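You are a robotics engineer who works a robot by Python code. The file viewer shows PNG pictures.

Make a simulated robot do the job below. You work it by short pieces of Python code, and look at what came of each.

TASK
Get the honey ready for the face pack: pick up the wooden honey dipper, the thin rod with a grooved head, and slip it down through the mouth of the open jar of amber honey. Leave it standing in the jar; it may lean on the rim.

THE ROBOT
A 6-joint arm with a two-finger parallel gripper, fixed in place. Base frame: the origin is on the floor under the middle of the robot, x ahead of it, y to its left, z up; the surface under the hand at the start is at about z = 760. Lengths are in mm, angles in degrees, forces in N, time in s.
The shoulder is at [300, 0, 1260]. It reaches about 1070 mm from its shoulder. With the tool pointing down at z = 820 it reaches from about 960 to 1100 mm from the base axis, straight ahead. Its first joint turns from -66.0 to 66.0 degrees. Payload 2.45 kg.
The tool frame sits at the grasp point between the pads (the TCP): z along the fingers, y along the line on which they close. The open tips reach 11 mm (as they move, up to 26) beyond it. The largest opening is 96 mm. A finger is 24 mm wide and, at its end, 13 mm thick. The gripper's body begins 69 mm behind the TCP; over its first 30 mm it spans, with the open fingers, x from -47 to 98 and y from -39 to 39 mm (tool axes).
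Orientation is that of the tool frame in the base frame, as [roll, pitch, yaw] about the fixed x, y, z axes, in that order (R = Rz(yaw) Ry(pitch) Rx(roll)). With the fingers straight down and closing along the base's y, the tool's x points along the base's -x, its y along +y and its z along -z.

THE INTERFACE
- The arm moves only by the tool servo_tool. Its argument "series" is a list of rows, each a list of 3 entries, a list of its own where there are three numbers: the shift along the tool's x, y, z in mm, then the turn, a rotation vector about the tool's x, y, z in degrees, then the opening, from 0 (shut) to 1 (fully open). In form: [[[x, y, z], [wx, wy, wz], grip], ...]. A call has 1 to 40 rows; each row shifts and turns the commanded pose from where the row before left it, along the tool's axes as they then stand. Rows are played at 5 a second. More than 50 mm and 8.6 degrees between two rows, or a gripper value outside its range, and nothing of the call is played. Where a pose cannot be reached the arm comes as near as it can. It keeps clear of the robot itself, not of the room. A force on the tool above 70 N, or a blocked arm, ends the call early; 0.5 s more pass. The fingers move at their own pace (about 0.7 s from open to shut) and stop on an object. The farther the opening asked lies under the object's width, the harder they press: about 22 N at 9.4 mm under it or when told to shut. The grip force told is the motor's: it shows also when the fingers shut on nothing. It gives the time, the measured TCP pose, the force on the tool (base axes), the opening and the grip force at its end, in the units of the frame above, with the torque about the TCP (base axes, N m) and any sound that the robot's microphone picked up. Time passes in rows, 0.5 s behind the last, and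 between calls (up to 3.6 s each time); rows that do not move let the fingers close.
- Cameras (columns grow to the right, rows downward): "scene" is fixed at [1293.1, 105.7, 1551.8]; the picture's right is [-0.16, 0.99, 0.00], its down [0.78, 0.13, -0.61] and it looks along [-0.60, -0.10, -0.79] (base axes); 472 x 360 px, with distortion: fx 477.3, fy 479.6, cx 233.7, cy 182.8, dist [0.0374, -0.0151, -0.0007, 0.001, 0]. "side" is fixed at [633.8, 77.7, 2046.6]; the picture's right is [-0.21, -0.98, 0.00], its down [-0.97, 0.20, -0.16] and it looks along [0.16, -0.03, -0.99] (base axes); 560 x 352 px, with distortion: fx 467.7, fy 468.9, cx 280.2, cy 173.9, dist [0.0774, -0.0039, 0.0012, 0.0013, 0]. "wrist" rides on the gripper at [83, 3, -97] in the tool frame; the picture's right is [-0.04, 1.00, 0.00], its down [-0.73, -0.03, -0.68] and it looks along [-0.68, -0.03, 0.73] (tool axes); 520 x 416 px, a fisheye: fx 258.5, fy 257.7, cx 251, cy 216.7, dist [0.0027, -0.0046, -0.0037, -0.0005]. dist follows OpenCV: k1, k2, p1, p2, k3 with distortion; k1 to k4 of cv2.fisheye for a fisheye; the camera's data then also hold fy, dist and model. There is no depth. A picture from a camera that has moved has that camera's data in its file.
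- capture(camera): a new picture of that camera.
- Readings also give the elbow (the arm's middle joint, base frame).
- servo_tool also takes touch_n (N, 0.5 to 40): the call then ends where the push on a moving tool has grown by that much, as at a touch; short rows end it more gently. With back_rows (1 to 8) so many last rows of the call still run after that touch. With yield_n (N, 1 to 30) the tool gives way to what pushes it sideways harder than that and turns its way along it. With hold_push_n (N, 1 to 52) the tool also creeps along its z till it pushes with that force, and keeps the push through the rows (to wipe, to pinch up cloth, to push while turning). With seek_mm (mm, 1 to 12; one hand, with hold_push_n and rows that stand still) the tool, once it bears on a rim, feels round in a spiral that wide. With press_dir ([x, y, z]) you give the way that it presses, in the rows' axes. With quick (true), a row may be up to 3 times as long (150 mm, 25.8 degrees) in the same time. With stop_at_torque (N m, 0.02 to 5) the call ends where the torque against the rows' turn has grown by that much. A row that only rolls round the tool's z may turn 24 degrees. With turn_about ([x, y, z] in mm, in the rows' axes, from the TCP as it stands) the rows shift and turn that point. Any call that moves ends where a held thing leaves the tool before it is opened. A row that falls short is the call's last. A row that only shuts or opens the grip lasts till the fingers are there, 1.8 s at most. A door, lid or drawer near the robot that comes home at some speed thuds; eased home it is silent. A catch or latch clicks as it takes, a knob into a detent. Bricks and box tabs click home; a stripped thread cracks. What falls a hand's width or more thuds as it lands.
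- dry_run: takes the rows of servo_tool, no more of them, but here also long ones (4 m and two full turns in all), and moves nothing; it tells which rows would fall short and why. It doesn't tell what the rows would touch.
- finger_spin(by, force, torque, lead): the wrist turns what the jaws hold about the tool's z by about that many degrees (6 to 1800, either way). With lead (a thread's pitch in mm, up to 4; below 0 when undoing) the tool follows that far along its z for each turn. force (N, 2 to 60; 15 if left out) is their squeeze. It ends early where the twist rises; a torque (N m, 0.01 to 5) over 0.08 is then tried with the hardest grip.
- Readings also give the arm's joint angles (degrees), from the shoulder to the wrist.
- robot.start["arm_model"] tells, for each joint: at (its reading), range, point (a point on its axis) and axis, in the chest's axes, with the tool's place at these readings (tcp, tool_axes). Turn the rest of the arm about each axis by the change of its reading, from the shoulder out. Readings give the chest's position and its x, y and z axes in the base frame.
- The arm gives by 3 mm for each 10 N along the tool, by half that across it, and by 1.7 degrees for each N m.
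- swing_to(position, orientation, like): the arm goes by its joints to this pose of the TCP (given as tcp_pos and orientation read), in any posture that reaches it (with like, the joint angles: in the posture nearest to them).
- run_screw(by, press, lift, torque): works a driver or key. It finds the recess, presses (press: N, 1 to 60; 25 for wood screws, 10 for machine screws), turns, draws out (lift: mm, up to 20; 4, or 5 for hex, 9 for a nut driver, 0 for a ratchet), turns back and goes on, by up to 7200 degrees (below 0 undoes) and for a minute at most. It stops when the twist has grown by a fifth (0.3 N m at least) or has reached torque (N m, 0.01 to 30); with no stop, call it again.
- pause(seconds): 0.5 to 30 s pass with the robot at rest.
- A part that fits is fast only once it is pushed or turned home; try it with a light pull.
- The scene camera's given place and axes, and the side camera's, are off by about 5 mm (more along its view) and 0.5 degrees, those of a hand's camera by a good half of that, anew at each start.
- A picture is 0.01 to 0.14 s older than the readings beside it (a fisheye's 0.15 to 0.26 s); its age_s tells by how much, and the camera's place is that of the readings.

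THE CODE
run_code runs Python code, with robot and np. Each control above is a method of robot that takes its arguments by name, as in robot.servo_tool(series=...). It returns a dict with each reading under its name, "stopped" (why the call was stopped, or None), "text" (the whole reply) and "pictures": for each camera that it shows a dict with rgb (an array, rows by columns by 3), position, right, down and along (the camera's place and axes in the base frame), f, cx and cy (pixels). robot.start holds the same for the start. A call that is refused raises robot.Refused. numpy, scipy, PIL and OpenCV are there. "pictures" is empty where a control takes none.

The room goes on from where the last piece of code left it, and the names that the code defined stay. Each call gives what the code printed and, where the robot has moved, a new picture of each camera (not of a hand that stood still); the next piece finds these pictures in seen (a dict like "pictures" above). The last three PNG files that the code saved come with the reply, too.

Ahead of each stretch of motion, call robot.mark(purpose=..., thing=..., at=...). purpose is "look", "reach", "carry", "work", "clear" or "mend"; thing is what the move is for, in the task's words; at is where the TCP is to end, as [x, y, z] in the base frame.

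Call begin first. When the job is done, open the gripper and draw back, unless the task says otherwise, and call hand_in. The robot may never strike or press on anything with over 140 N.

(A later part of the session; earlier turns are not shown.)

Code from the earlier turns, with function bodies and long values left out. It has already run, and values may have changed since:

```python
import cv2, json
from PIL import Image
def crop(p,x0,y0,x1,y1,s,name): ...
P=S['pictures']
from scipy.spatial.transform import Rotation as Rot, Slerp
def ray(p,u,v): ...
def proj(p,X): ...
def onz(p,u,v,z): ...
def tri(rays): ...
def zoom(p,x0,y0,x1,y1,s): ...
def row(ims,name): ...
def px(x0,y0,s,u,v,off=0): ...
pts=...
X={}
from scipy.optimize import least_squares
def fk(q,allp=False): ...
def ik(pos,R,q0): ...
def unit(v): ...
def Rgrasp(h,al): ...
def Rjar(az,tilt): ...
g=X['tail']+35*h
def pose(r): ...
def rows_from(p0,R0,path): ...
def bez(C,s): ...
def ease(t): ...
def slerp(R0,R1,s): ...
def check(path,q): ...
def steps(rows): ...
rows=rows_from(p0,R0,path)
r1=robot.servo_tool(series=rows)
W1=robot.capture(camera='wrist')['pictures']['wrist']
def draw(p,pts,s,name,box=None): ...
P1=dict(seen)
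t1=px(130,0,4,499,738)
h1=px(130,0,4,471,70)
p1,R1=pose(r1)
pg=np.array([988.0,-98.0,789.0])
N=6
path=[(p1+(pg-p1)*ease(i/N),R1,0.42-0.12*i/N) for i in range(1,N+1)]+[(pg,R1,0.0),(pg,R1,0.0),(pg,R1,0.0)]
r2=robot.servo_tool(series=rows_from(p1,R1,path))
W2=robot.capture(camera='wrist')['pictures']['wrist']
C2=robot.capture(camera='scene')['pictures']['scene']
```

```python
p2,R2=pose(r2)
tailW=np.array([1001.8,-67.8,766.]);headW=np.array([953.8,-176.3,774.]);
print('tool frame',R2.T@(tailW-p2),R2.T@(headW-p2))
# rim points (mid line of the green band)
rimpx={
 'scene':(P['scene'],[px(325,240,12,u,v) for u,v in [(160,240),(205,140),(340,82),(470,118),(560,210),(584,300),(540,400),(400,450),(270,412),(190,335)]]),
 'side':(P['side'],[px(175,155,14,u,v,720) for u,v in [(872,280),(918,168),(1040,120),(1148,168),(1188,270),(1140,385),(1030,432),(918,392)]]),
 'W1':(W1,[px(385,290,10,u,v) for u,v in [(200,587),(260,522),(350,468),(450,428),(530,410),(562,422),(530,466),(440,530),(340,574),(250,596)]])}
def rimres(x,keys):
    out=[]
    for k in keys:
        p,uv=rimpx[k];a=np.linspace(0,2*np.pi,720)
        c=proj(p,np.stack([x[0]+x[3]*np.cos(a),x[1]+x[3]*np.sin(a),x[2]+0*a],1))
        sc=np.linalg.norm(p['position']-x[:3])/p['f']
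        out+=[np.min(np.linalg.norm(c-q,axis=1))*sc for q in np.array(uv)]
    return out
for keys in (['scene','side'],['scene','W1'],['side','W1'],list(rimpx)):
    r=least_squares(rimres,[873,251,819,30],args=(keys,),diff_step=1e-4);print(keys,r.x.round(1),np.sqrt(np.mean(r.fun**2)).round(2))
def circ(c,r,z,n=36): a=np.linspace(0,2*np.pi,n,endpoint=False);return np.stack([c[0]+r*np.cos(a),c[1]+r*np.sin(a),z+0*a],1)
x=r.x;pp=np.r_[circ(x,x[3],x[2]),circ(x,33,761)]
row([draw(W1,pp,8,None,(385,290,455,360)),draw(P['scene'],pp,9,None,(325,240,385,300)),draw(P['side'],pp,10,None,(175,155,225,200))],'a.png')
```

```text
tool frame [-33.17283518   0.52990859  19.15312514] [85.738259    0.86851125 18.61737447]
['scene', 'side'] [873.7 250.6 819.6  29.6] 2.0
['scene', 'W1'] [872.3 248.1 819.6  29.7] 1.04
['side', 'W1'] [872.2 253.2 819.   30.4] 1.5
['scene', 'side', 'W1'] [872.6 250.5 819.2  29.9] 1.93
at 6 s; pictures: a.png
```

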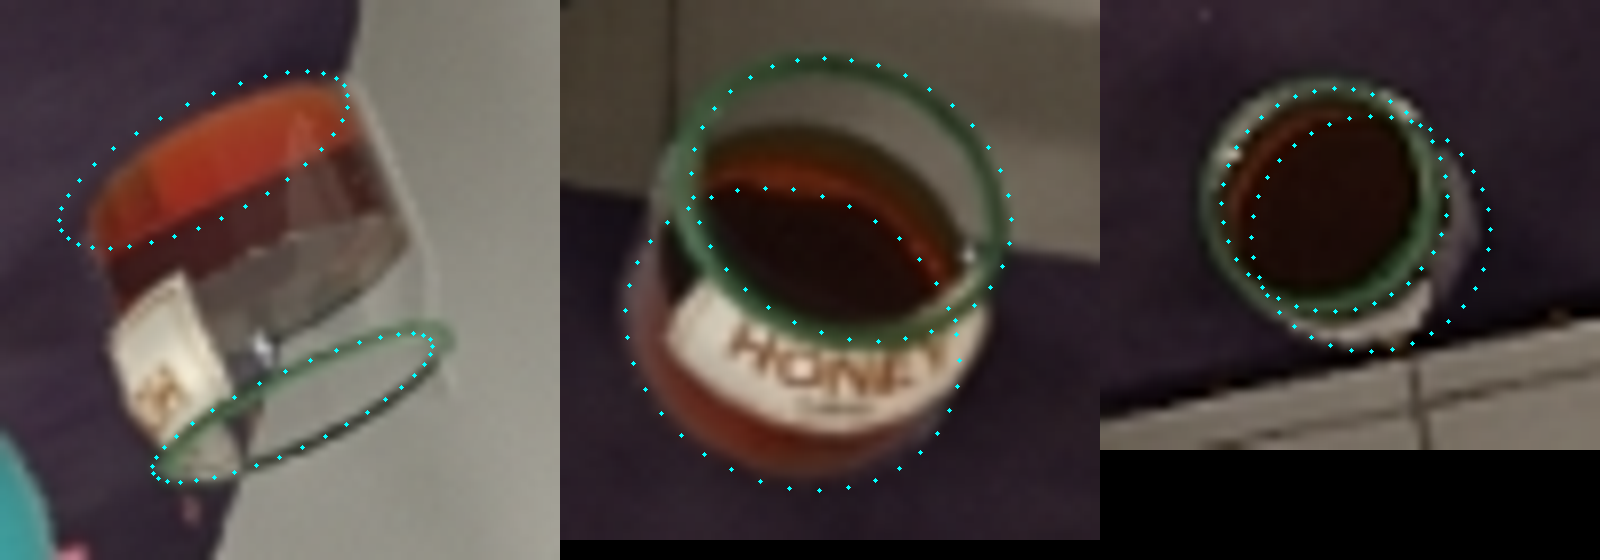

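```python
J=np.array([872.6,250.5,819.3]);AZ=25;o=np.array([np.cos(np.radians(AZ)),np.sin(np.radians(AZ)),0])
tipT=np.array([106,0.5,18.6]);headT=np.array([86,0.5,18.6]);tailT=np.array([-33,0,19.])
Rj=Rjar(AZ,68)
ph=J-3*o+[0,0,22]-Rj@tipT
N=22
path=[]
for i in range(1,N+1):
    s=ease(i/N)
    path.append((bez([p2,p2+[0,0,150],ph+[15,-70,45],ph],s),slerp(R2,Rj,ease((i-2.5)/(N-4.5))),0.0))
rows=rows_from(p2,R2,path);print(steps(rows))
q=np.array(r2['joint angles'])
for p,R,_ in path:
    q,e=ik(p,R,q);print(p.round(),q.round(),round(e,1),'tip',(p+R@tipT).round(),'cam',(p+R@[98,0,-80]).round())
print(robot.dry_run(series=rows)['text'])
```

```text
(np.float64(35.62291797424798), np.float64(6.946441463080215))
[989. -97. 790.] [   7.   39.    0.   68.   -4. -108.  -74.] 0.0 tip [ 946. -195.  778.] cam [ 952. -182.  876.]
[989. -97. 798.] [   7.   39.    0.   69.   -4. -109.  -74.] 0.0 tip [ 946. -195.  786.] cam [ 952. -182.  884.]
[989. -95. 809.] [   7.   39.    0.   70.   -4. -110.  -74.] 0.0 tip [ 945. -193.  797.] cam [ 951. -180.  895.]
[988. -91. 824.] [   7.   39.    0.   73.   -2. -112.  -73.] 0.0 tip [ 943. -188.  810.] cam [ 947. -177.  908.]
[985. -84. 841.] [   7.   38.    0.   76.   -0. -113.  -71.] 0.0 tip [ 939. -179.  822.] cam [ 941. -171.  921.]
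[982. -72. 860.] [   7.   37.    0.   81.    3. -114.  -68.] 0.0 tip [ 934. -165.  835.] cam [ 931. -161.  933.]
[977. -55. 878.] [   6.   36.    0.   86.    6. -115.  -64.] 0.0 tip [ 927. -145.  846.] cam [ 919. -146.  944.]
[971. -33. 896.] [   6.   35.    0.   91.   10. -115.  -58.] 0.0 tip [ 920. -118.  855.] cam [ 905. -126.  952.]
[963.  -7. 913.] [   5.   33.    0.   96.   14. -114.  -52.] 0.0 tip [911. -87. 862.] cam [ 890. -100.  958.]
[955.  22. 928.] [   3.   30.    0.  102.   17. -111.  -46.] 0.0 tip [903. -50. 867.] cam [874. -70. 960.]
[946.  54. 940.] [   1.   27.    0.  107.   19. -107.  -40.] 0.0 tip [895. -10. 870.] cam [858. -35. 959.]
[936.  87. 950.] [  -1.   24.    0.  112.   20. -102.  -34.] 0.0 tip [888.  31. 871.] cam [843.   2. 955.]
[927. 120. 956.] [ -4.  21.   0. 115.  19. -96. -28.] 0.0 tip [882.  72. 871.] cam [830.  39. 948.]
[919. 150. 960.] [ -8.  18.   0. 118.  17. -90. -23.] 0.0 tip [878. 111. 869.] cam [818.  76. 939.]
[911. 178. 962.] [-11.  15.   0. 120.  15. -83. -18.] 0.0 tip [875. 147. 865.] cam [809. 110. 929.]
[905. 201. 961.] [-14.  13.   0. 121.  12. -76. -14.] 0.0 tip [873. 178. 861.] cam [803. 140. 919.]
[900. 221. 959.] [-17.  11.   0. 121.   9. -70. -10.] 0.0 tip [872. 203. 857.] cam [798. 165. 909.]
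[896. 235. 956.] [-20.   9.   0. 121.   6. -65.  -6.] 0.0 tip [872. 222. 852.] cam [795. 184. 900.]
[893. 246. 953.] [-21.   8.   0. 120.   4. -61.  -4.] 0.0 tip [872. 236. 848.] cam [793. 198. 893.]
[892. 253. 950.] [-22.   8.   0. 120.   3. -60.  -2.] 0.0 tip [871. 244. 844.] cam [791. 206. 889.]
[891. 257. 947.] [-23.   8.   0. 120.   2. -59.  -2.] 0.0 tip [870. 248. 842.] cam [790. 210. 886.]
[890. 258. 947.] [-23.   8.   0. 120.   2. -59.  -2.] 0.0 tip [870. 249. 841.] cam [790. 211. 886.]
every row is in reach
at 6 s; pictures: scene, wrist, side
```

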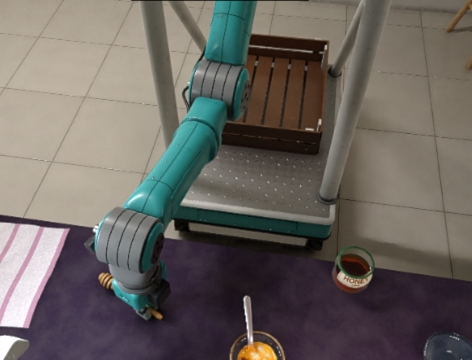

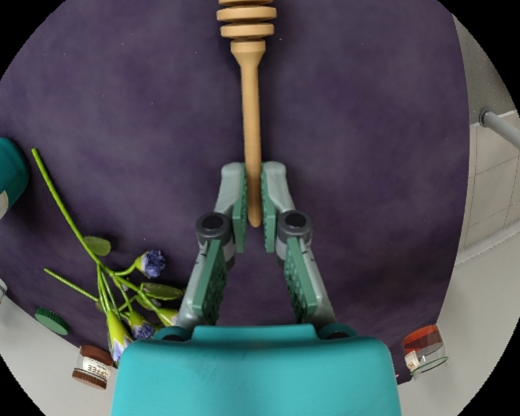

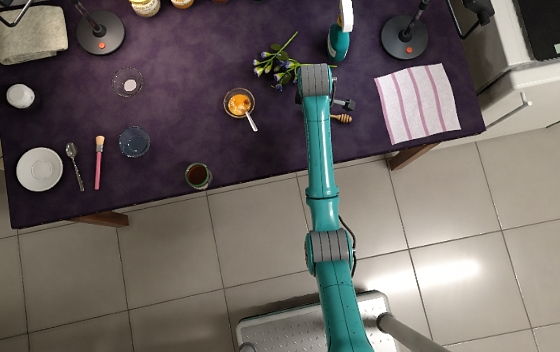

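```python
robot.mark(purpose="carry",thing="wooden honey dipper",at=ph.round(1).tolist())
r3=robot.servo_tool(series=rows);print(r3['text'])
p3,R3=pose(r3)
def caps(): return {c:robot.capture(camera=c)['pictures'][c] for c in('scene','side','wrist')}
P3=caps()
pp=[p3+R3@v for v in(tipT,headT,tailT)]+[J]
row([draw(P3['scene'],pp,7,None,(320,190,410,305)),draw(P3['side'],pp,10,None,(160,135,230,205))],'a.png')
row([zoom(W2,180,0,330,300,3),zoom(P3['wrist'],180,0,330,300,3)],'b.png')
```

```text
time: 11.0
tcp_pos: [890.2, 258.8, 946.8]
orientation: [-179.4, 67.6, -154.5]
force: [0.3, 0.0, 0.4]
moment: [0.02, -0.02, 0.0]
finger_gap: 8.2
grip_force: 21.8
joint angles: [-23.3, 7.8, 0.0, 119.9, 1.5, -60.0, -1.6]
elbow: [393.0, 39.9, 825.1]
joints allow a turn about the tool's z of: [170.0, -170.0]
chest position: [302.2, 0.5, 1258.5]
chest axes: [[1.0, 0.0, -0.0017], [0.0, 1.0, -0.0004], [0.0017, 0.0004, 1.0]]
at 11 s; pictures: scene, wrist, side, a.png, b.png
```

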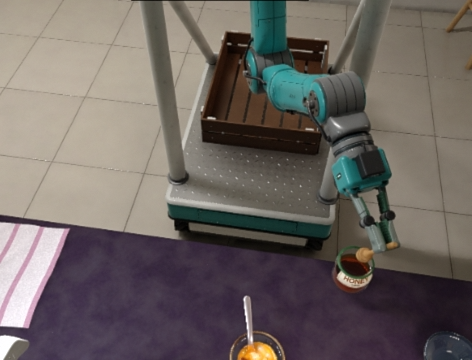

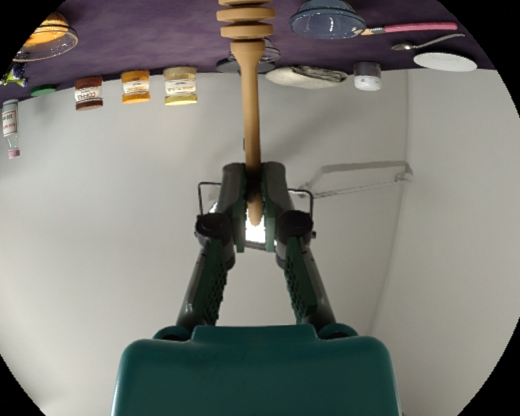

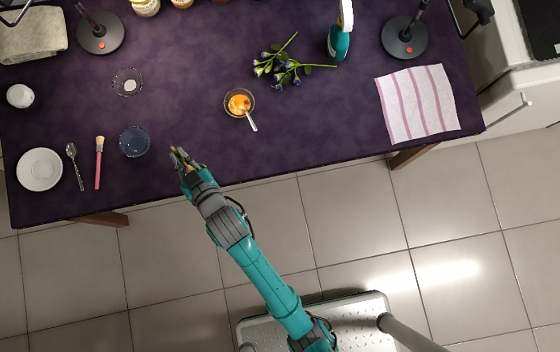

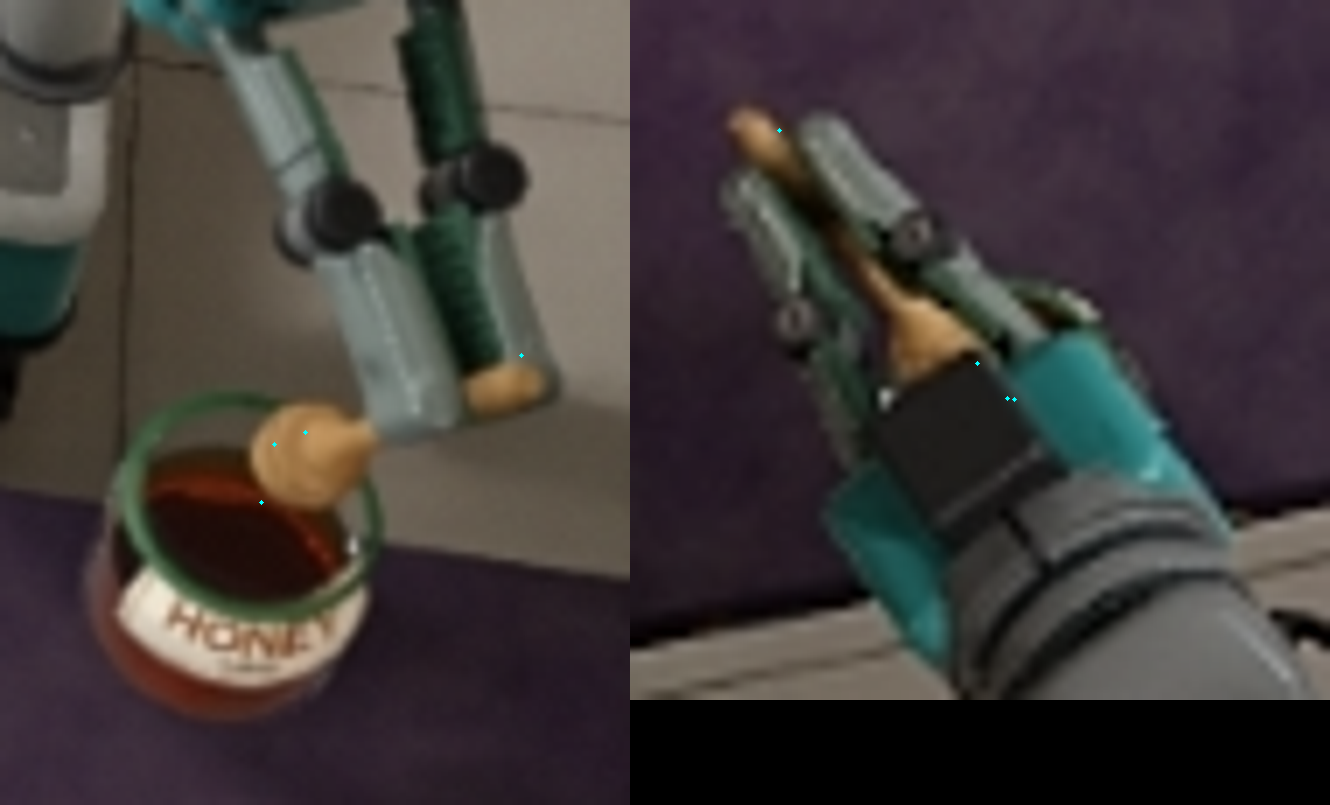

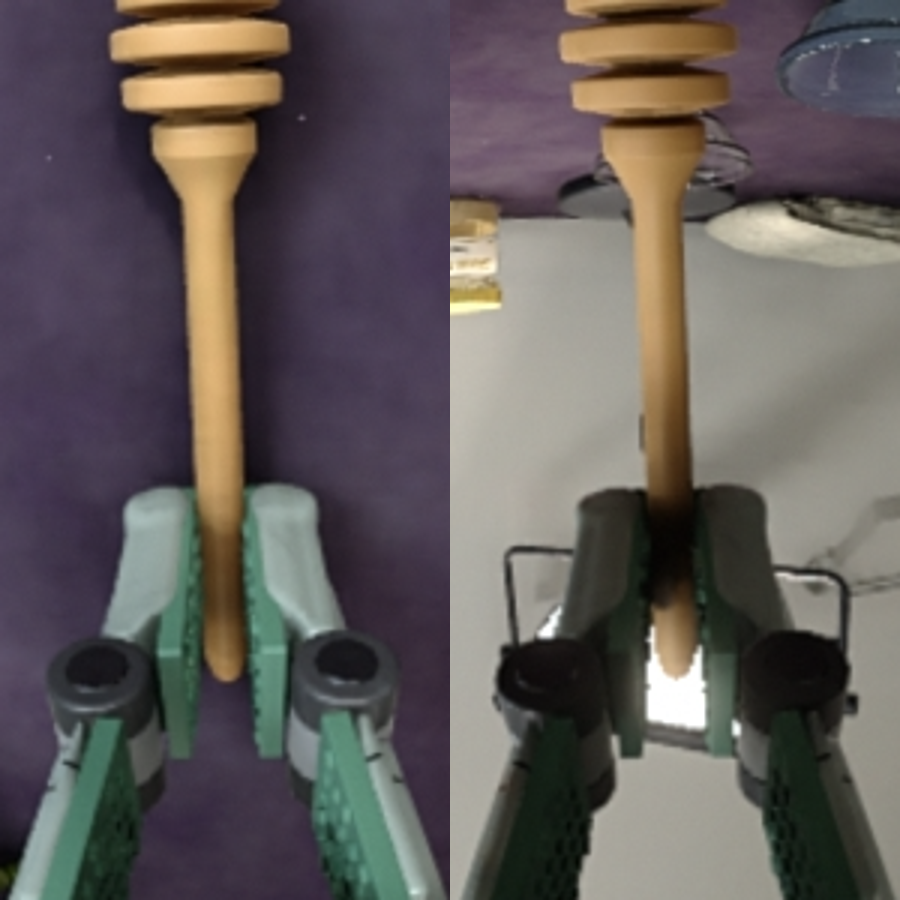

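```python
def pert(p,e):
    B=np.stack([p['right'],p['down'],p['along']],1);q=dict(p)
    q['position']=p['position']+B@e[:3];B2=B@Rot.from_rotvec(np.radians(e[3:])).as_matrix()
    q['right'],q['down'],q['along']=B2.T;return q
obs=[]
for k in('tail','head'):
    for c in('scene','side','wrist'): obs.append((c,P[c],k,(p2,R2),pts[k][c]))
obs+=[('wrist',W1,'tail',(p2,R2),t1),('wrist',W1,'head',(p2,R2),h1),
      ('wrist',W2,'tail',(p2,R2),px(180,0,3,227,676)),('wrist',W2,'head',(p2,R2),px(180,0,3,200,46)),
      ('scene',P3['scene'],'tail',(p3,R3),px(320,190,7,528,381)),('scene',P3['scene'],'head',(p3,R3),px(320,190,7,307,457)),
      ('side',P3['side'],'tail',(p3,R3),px(160,135,10,743,120,630)),('side',P3['side'],'head',(p3,R3),px(160,135,10,940,357,630))]
def res(x):
    E=dict(scene=x[0:6],side=x[6:12],wrist=x[12:18]);T=dict(tail=x[18:21],head=x[21:24]);j=x[24:28]
    r=list(E['scene']/[4,4,7,.4,.4,.4])+list(E['side']/[4,4,7,.4,.4,.4])+list(E['wrist']/[2,2,3.5,.25,.25,.25])+[T['tail'][1]/.7,T['head'][1]/.7]
    for c,p,k,(pp,RR),uv in obs:
        Xw=pp+RR@T[k];sg=np.hypot(.5,.8*p['f']/np.linalg.norm(Xw-p['position']))
        r+=list((proj(pert(p,E[c]),Xw)[0]-uv)/sg)
    for k,(p,uv) in rimpx.items():
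        c=proj(pert(p,E['wrist' if k=='W1' else k]),circ(j,j[3],j[2],180))
        for q in np.array(uv):
            i=np.argmin(np.linalg.norm(c-q,axis=1));t=unit(c[(i+1)%180]-c[i-1]);d=q-c[i];r.append((t[0]*d[1]-t[1]*d[0])/1.0)
    return np.array(r)
sol=least_squares(res,np.r_[np.zeros(18),tailT,headT,J,30]);x=sol.x
sd=np.sqrt(np.diag(np.linalg.inv(sol.jac.T@sol.jac)))
print(x[:18].reshape(3,6).round(2));print(x[18:24].round(1),sd[18:24].round(1));print(x[24:].round(1),sd[24:].round(1),2*sol.cost,len(sol.fun))
E=dict(scene=x[0:6],side=x[6:12],wrist=x[12:18])
print('on table',p2+R2@x[18:21],p2+R2@x[21:24])
pp=np.r_[circ(x[24:],x[27],x[26]),circ(x[24:],32,760)]
row([draw(pert(W1,E['wrist']),pp,8,None,(385,290,455,360)),draw(pert(P['scene'],E['scene']),pp,9,None,(325,240,385,300)),draw(pert(P['side'],E['side']),pp,10,None,(175,155,225,200))],'a.png')
```

```text
[[-0.14 -1.91 -1.22  0.12 -0.08 -0.07]
 [ 1.61  0.04  7.21 -0.05  0.22 -0.19]
 [-2.08 -1.44  0.87 -0.12  0.28 -0.08]]
[-31.9   0.8  20.5  87.5   0.6  20.2] [0.9 0.5 1.6 1.1 0.5 1.7]
[870.  247.  819.9  29.7] [1.3 1.3 2.2 0.4] 16.20906543211199 76
on table [1001.05430849  -68.93284931  764.78348906] [ 953.28464803 -178.10840048  772.51515549]
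at 11 s; pictures: a.png
```

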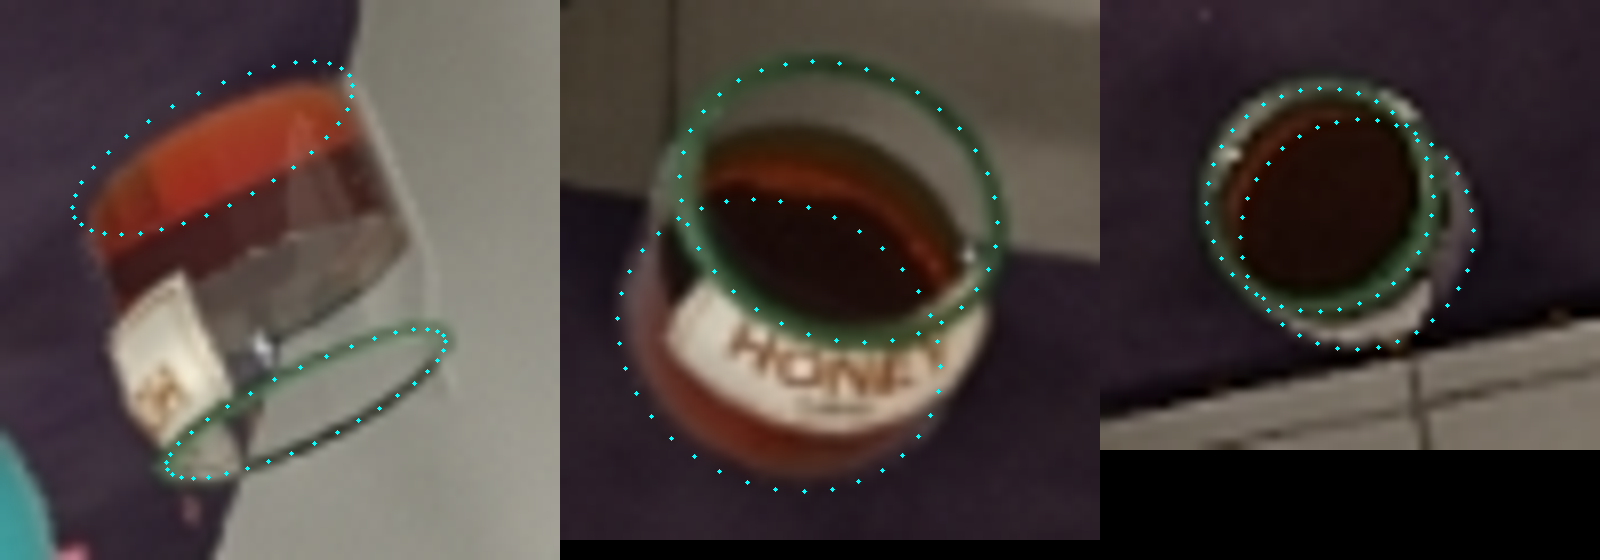

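```python
J=x[24:27].copy();tailT=x[18:21].copy();headT=x[21:24].copy();tipT=headT+[20,0,0]
def tcp_for(z): return np.r_[(J-3.5*o)[:2],z]-R3@tipT
z0=(p3+R3@tipT)[2];print(p3+R3@tipT)
zs=list(np.linspace(z0,777,14)[1:])+[773.5,771,769.5]+list(np.arange(768.5,761,-1.0))
path=[]
for i,z in enumerate(zs):
    t=tcp_for(z);s=ease((i+1)/4);t[:2]=p3[:2]+(t[:2]-p3[:2])*s;path.append((t,R3,0.0))
rows=rows_from(p3,R3,path)
robot.mark(purpose="carry",thing="wooden honey dipper",at=tcp_for(766).round(1).tolist())
r4=robot.servo_tool(series=rows,touch_n=2.0);print(r4['text'])
p4,R4=pose(r4);print('tip',p4+R4@tipT)
P4=caps()
pp=[p4+R4@v for v in(tipT,headT,tailT)]+[J]
row([draw(pert(P4['scene'],E['scene']),pp,9,None,(320,215,400,305)),draw(pert(P4['wrist'],E['wrist']),pp,3,None,(130,0,370,260))],'a.png')
```

```text
[869.92398303 249.58015777 839.70104887]
time: 15.5
tcp_pos: [886.8, 254.6, 873.6]
orientation: [-179.3, 67.5, -154.5]
force: [-0.5, -0.8, 1.8]
moment: [-0.01, 0.05, 0.0]
finger_gap: 8.2
grip_force: 22.1
joint angles: [-22.9, 2.9, 0.0, 114.2, 2.2, -49.4, -2.4]
elbow: [358.3, 23.0, 818.8]
joints allow a turn about the tool's z of: [170.0, -170.0]
chest position: [302.1, 0.4, 1258.5]
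chest axes: [[1.0, 0.0, -0.0017], [0.0, 1.0, -0.0003], [0.0017, 0.0003, 1.0]]
stopped in row 20: the force on the tool changed by as much as was asked; the commanded pose now lies on the row's line, as far along as the tool got
tip [866.37106216 245.26811329 766.5398203 ]
at 15 s; pictures: scene, wrist, side, a.png
```

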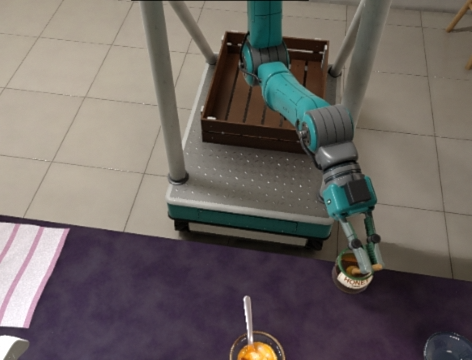

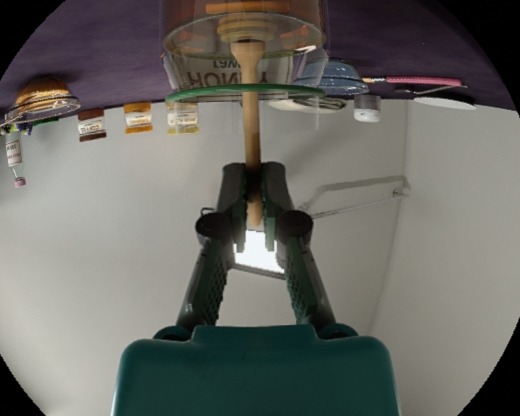

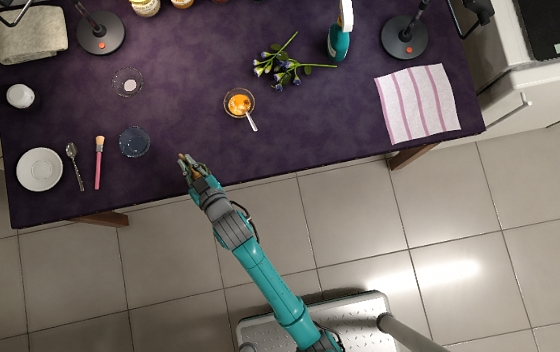

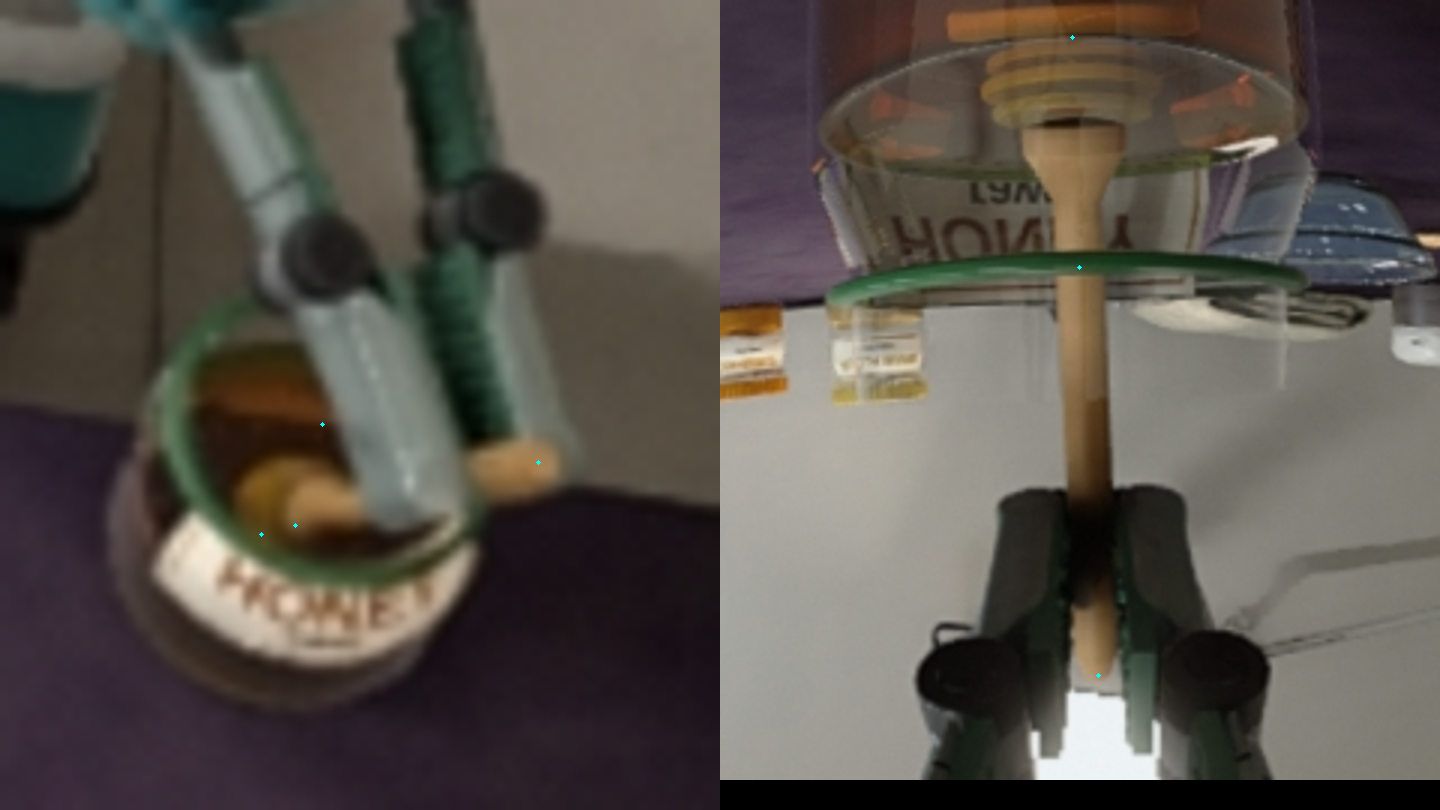

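```python
rp=robot.pause(seconds=0.6);print(rp['text'])
W4=pert(P4['wrist'],E['wrist'])
im=np.array(zoom(W4,150,0,350,170,6)).astype(float);Image.fromarray(np.clip((im-50)*2.2,0,255).astype('uint8')).save('a.png')
draw(W4,np.r_[circ(J,29.7,820,72),circ(J,28,835,72),circ(J,28.5,799,72)],6,'b.png',(150,0,350,170))
row([zoom(P3['wrist'],210,0,290,240,4),zoom(P4['wrist'],210,0,290,240,4)],'c.png')
```

```text
time: 16.1
tcp_pos: [886.8, 254.6, 873.6]
orientation: [-179.4, 67.5, -154.5]
force: [0.4, 0.0, 1.6]
mean force: [-0.64, -0.19, 1.62]
moment: [-0.02, -0.01, -0.01]
finger_gap: 8.2
grip_force: 21.8
joint angles: [-22.9, 2.9, 0.0, 114.2, 2.2, -49.5, -2.4]
elbow: [362.6, 26.4, 818.1]
chest position: [302.1, 0.4, 1258.5]
chest axes: [[1.0, 0.0, -0.0017], [0.0, 1.0, -0.0003], [0.0017, 0.0003, 1.0]]
at 16 s; pictures: scene, wrist, side, a.png, b.png, c.png
```

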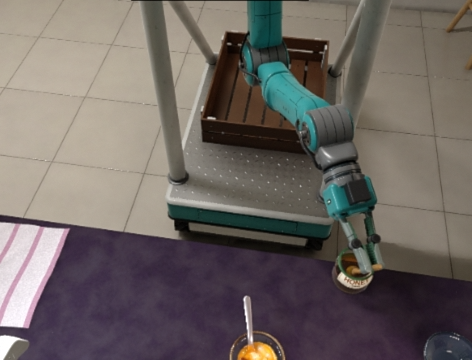

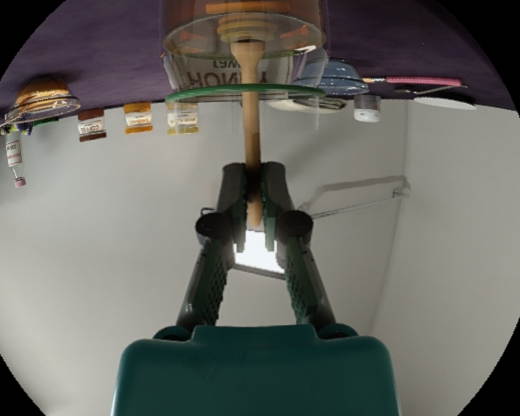

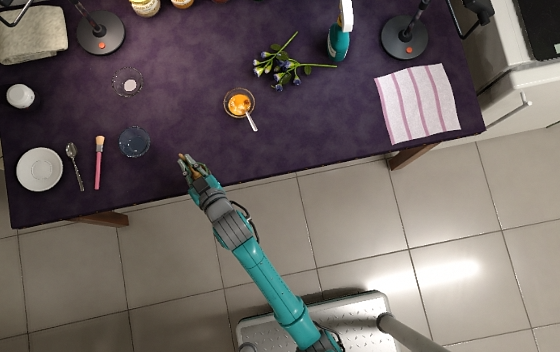

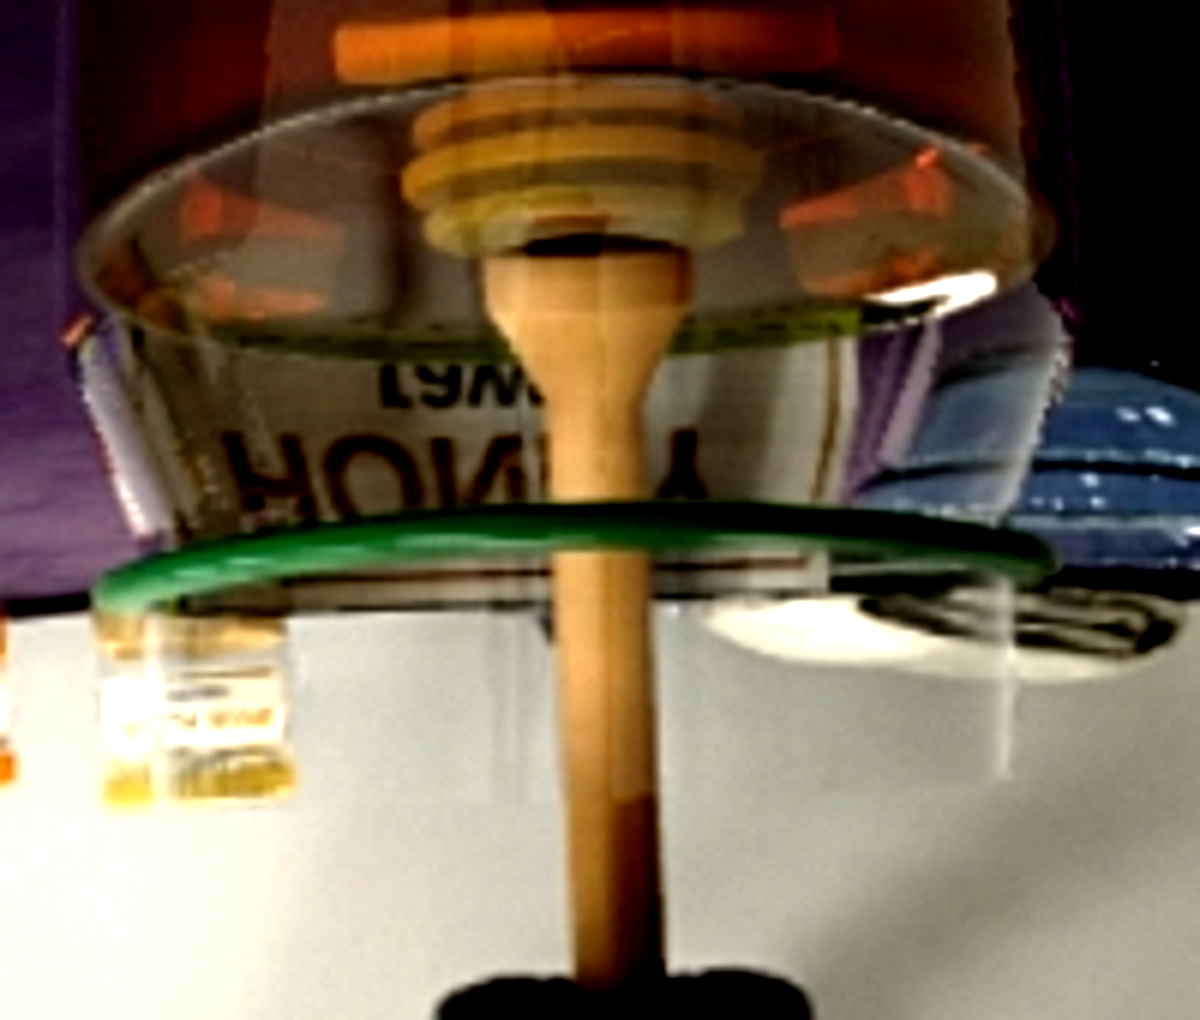

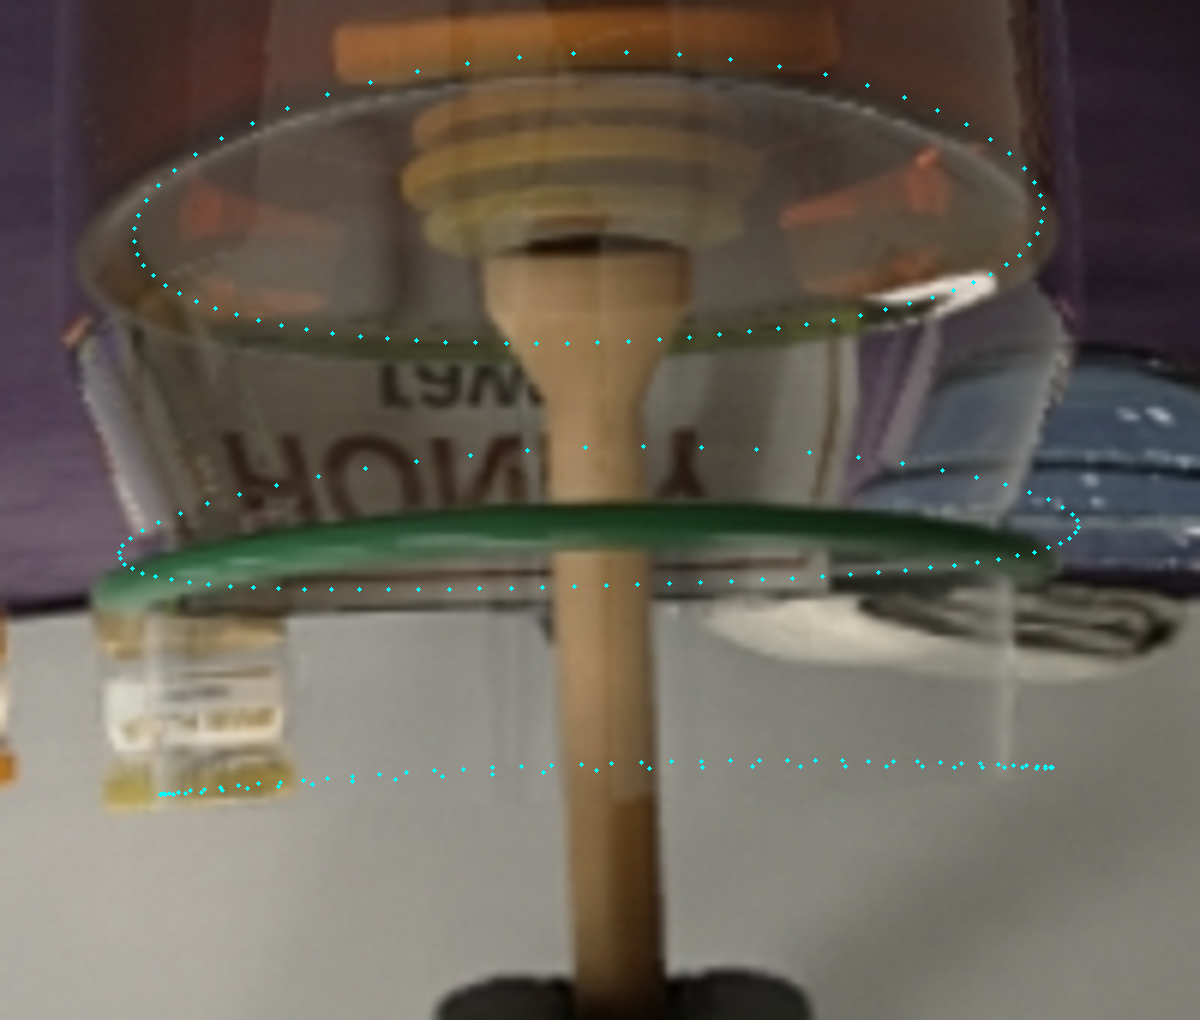

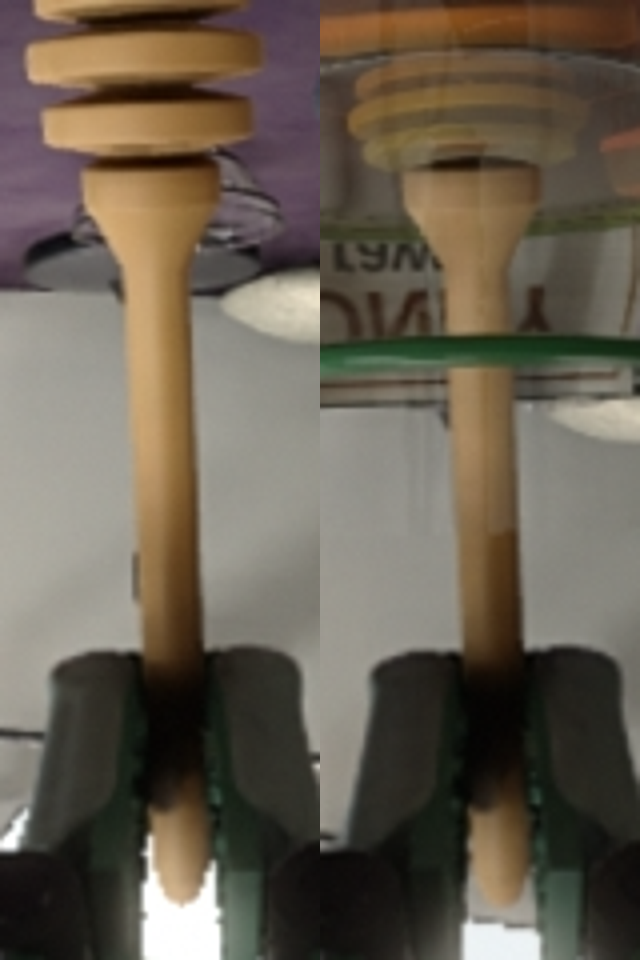

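```python
C4=pert(P4['scene'],E['scene'])
ringW=[px(150,0,6,u,v) for u,v in [(112,598),(200,568),(300,548),(400,535),(500,528),(600,524),(700,524),(800,528),(900,536),(1000,550),(1042,562)]]
ringS=[px(320,215,9,u,v) for u,v in [(240,312),(195,352),(174,420),(190,482),(240,540),(300,567),(360,575),(420,560),(465,528)]]
def ringres(y):
    Rt=Rot.from_rotvec(np.radians([y[3],y[4],0])).as_matrix();C=(Rt@circ([0,0],29.7,0,360).T).T+y[:3];r=[]
    for p,uv in((W4,ringW),(C4,ringS)):
        c=proj(p,C)
        for q in np.array(uv):
            i=np.argmin(np.linalg.norm(c-q,axis=1));t=unit(c[(i+1)%360]-c[i-1]);d=q-c[i];r.append(t[0]*d[1]-t[1]*d[0])
    return r
s=least_squares(ringres,np.r_[J+[2,1,1.5],0,1]);print(s.x.round(1),(s.x[:3]-J).round(1),np.round(s.fun,1))
pp=np.r_[circ(J,29.7,820),circ(J,32,763)]
row([draw(pert(P['scene'],E['scene']),pp,11,None,(325,240,385,300)),draw(C4,pp,11,None,(325,240,385,300))],'a.png')
```

```text
[873.  247.  822.2  -0.7   1.8] [3.  0.1 2.3] [ 0.8 -0.1  0.1  0.2 -0.  -0.1 -0.1 -0.2 -0.2  0.1  0.3 -0.8 -1.1 -0.8
 -0.4 -0.2 -0.4 -0.3 -0.2  0.3]
at 16 s; pictures: a.png
```

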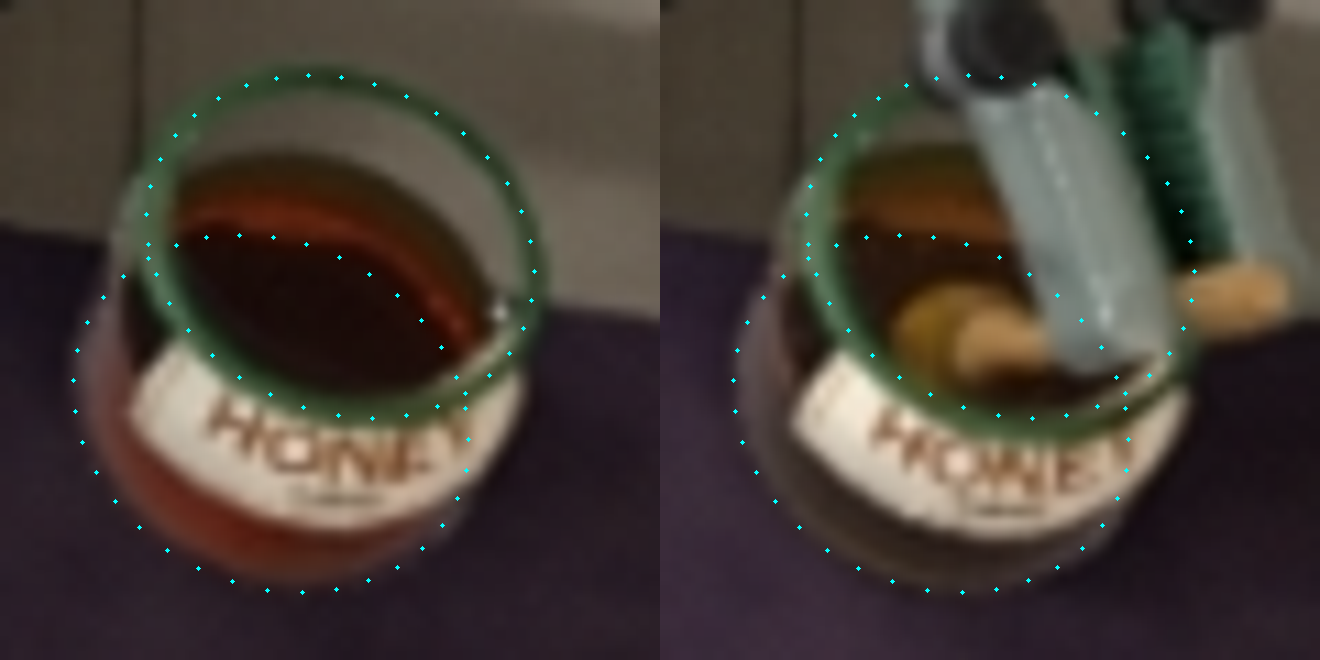

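```python
ax=R4[:,0]
path=[(p4-o*a+ax*b,R4,0.0) for a,b in [(1.0,0),(2.2,0),(3.2,.3),(3.7,1.0),(3.8,1.8),(3.8,2.6),(3.8,3.4),(3.8,4.2)]]
robot.mark(purpose="mend",thing="wooden honey dipper",at=path[-3][0].round(1).tolist())
r5=robot.servo_tool(series=rows_from(p4,R4,path),touch_n=2.0);print(r5['text'])
p5,R5=pose(r5);print('tip',p5+R5@tipT)
P5=caps()
row([draw(pert(P5['scene'],E['scene']),pp,11,None,(325,240,385,300)),draw(pert(P5['wrist'],E['wrist']),np.r_[circ(J,29.7,820,72),circ(J,28,835,72)],4,None,(150,0,350,170))],'a.png')
```

```text
time: 18.2
tcp_pos: [883.8, 253.8, 872.2]
orientation: [-179.3, 67.6, -154.6]
force: [0.3, -0.4, 1.9]
moment: [-0.04, 0.01, -0.04]
finger_gap: 8.2
grip_force: 22.2
joint angles: [-23.0, 2.4, 0.0, 114.5, 2.2, -49.3, -2.4]
elbow: [354.7, 23.0, 817.5]
joints allow a turn about the tool's z of: [170.0, -170.0]
chest position: [302.1, 0.4, 1258.5]
chest axes: [[1.0, 0.0, -0.0017], [0.0, 1.0, -0.0003], [0.0017, 0.0003, 1.0]]
stopped in row 8: the force on the tool changed by as much as was asked; the commanded pose now lies on the row's line, as far along as the tool got
tip [863.52362983 244.58394613 765.10078968]
at 18 s; pictures: scene, wrist, side, a.png
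```

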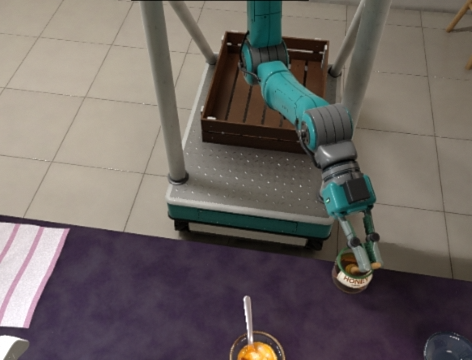

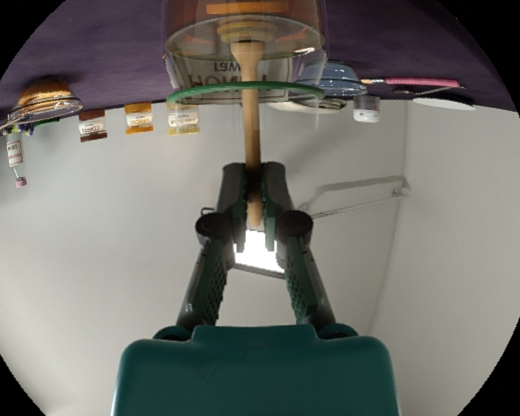

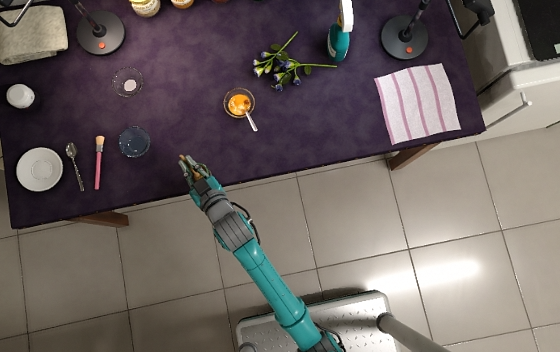

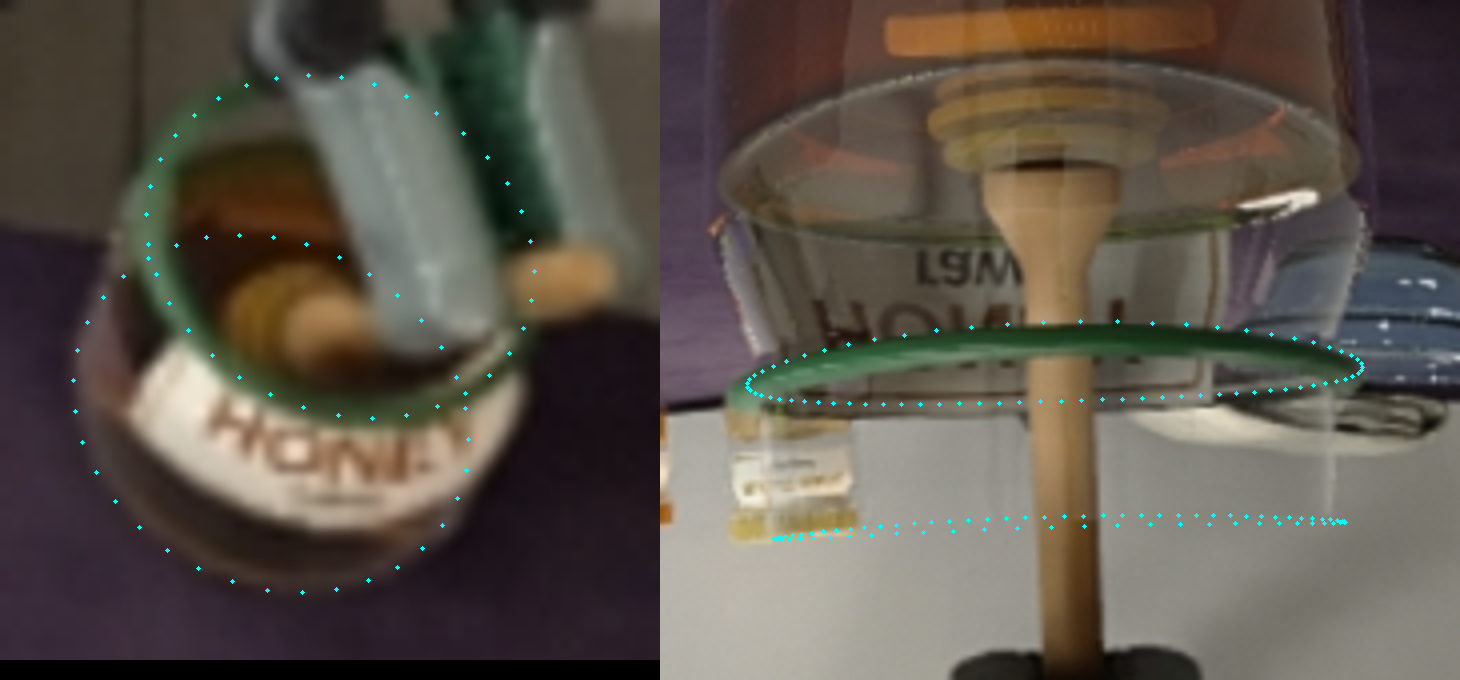

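```python
pe=p5-85*R5[:,2]+[0,0,35]
N=7
path=[(p5,R5,0.13),(p5,R5,0.3)]+[(bez([p5,p5-45*R5[:,2],pe],ease(i/N)),R5,min(1,0.3+0.7*i/5)) for i in range(1,N+1)]
rows=rows_from(p5,R5,path)
d=robot.dry_run(series=rows)['text'];print(d)
if 'every row is in reach' in d:
    robot.mark(purpose="clear",thing="wooden honey dipper",at=pe.round(1).tolist())
    r6=robot.servo_tool(series=rows);print(r6['text'])
    P6=caps()
    row([draw(pert(P6['scene'],E['scene']),pp,9,None,(320,225,400,305)),zoom(P6['side'],165,140,235,210,9)],'a.png')
    zoom(P6['wrist'],150,0,350,200,4).save('b.png')
```

```text
every row is in reach
time: 21.0
tcp_pos: [809.9, 218.6, 942.0]
orientation: [179.9, 67.6, -155.1]
force: [0.1, 0.3, -0.4]
moment: [0.02, 0.05, 0.02]
finger_gap: 96.1
grip_force: 0.1
joint angles: [-22.3, -3.3, 0.0, 132.0, 2.7, -61.1, -2.3]
elbow: [314.9, 7.1, 812.4]
joints allow a turn about the tool's z of: [170.0, -170.0]
chest position: [302.1, 0.3, 1258.5]
chest axes: [[1.0, 0.0, -0.0016], [0.0, 1.0, -0.0003], [0.0016, 0.0003, 1.0]]
at 21 s; pictures: scene, wrist, side, a.png, b.png
```

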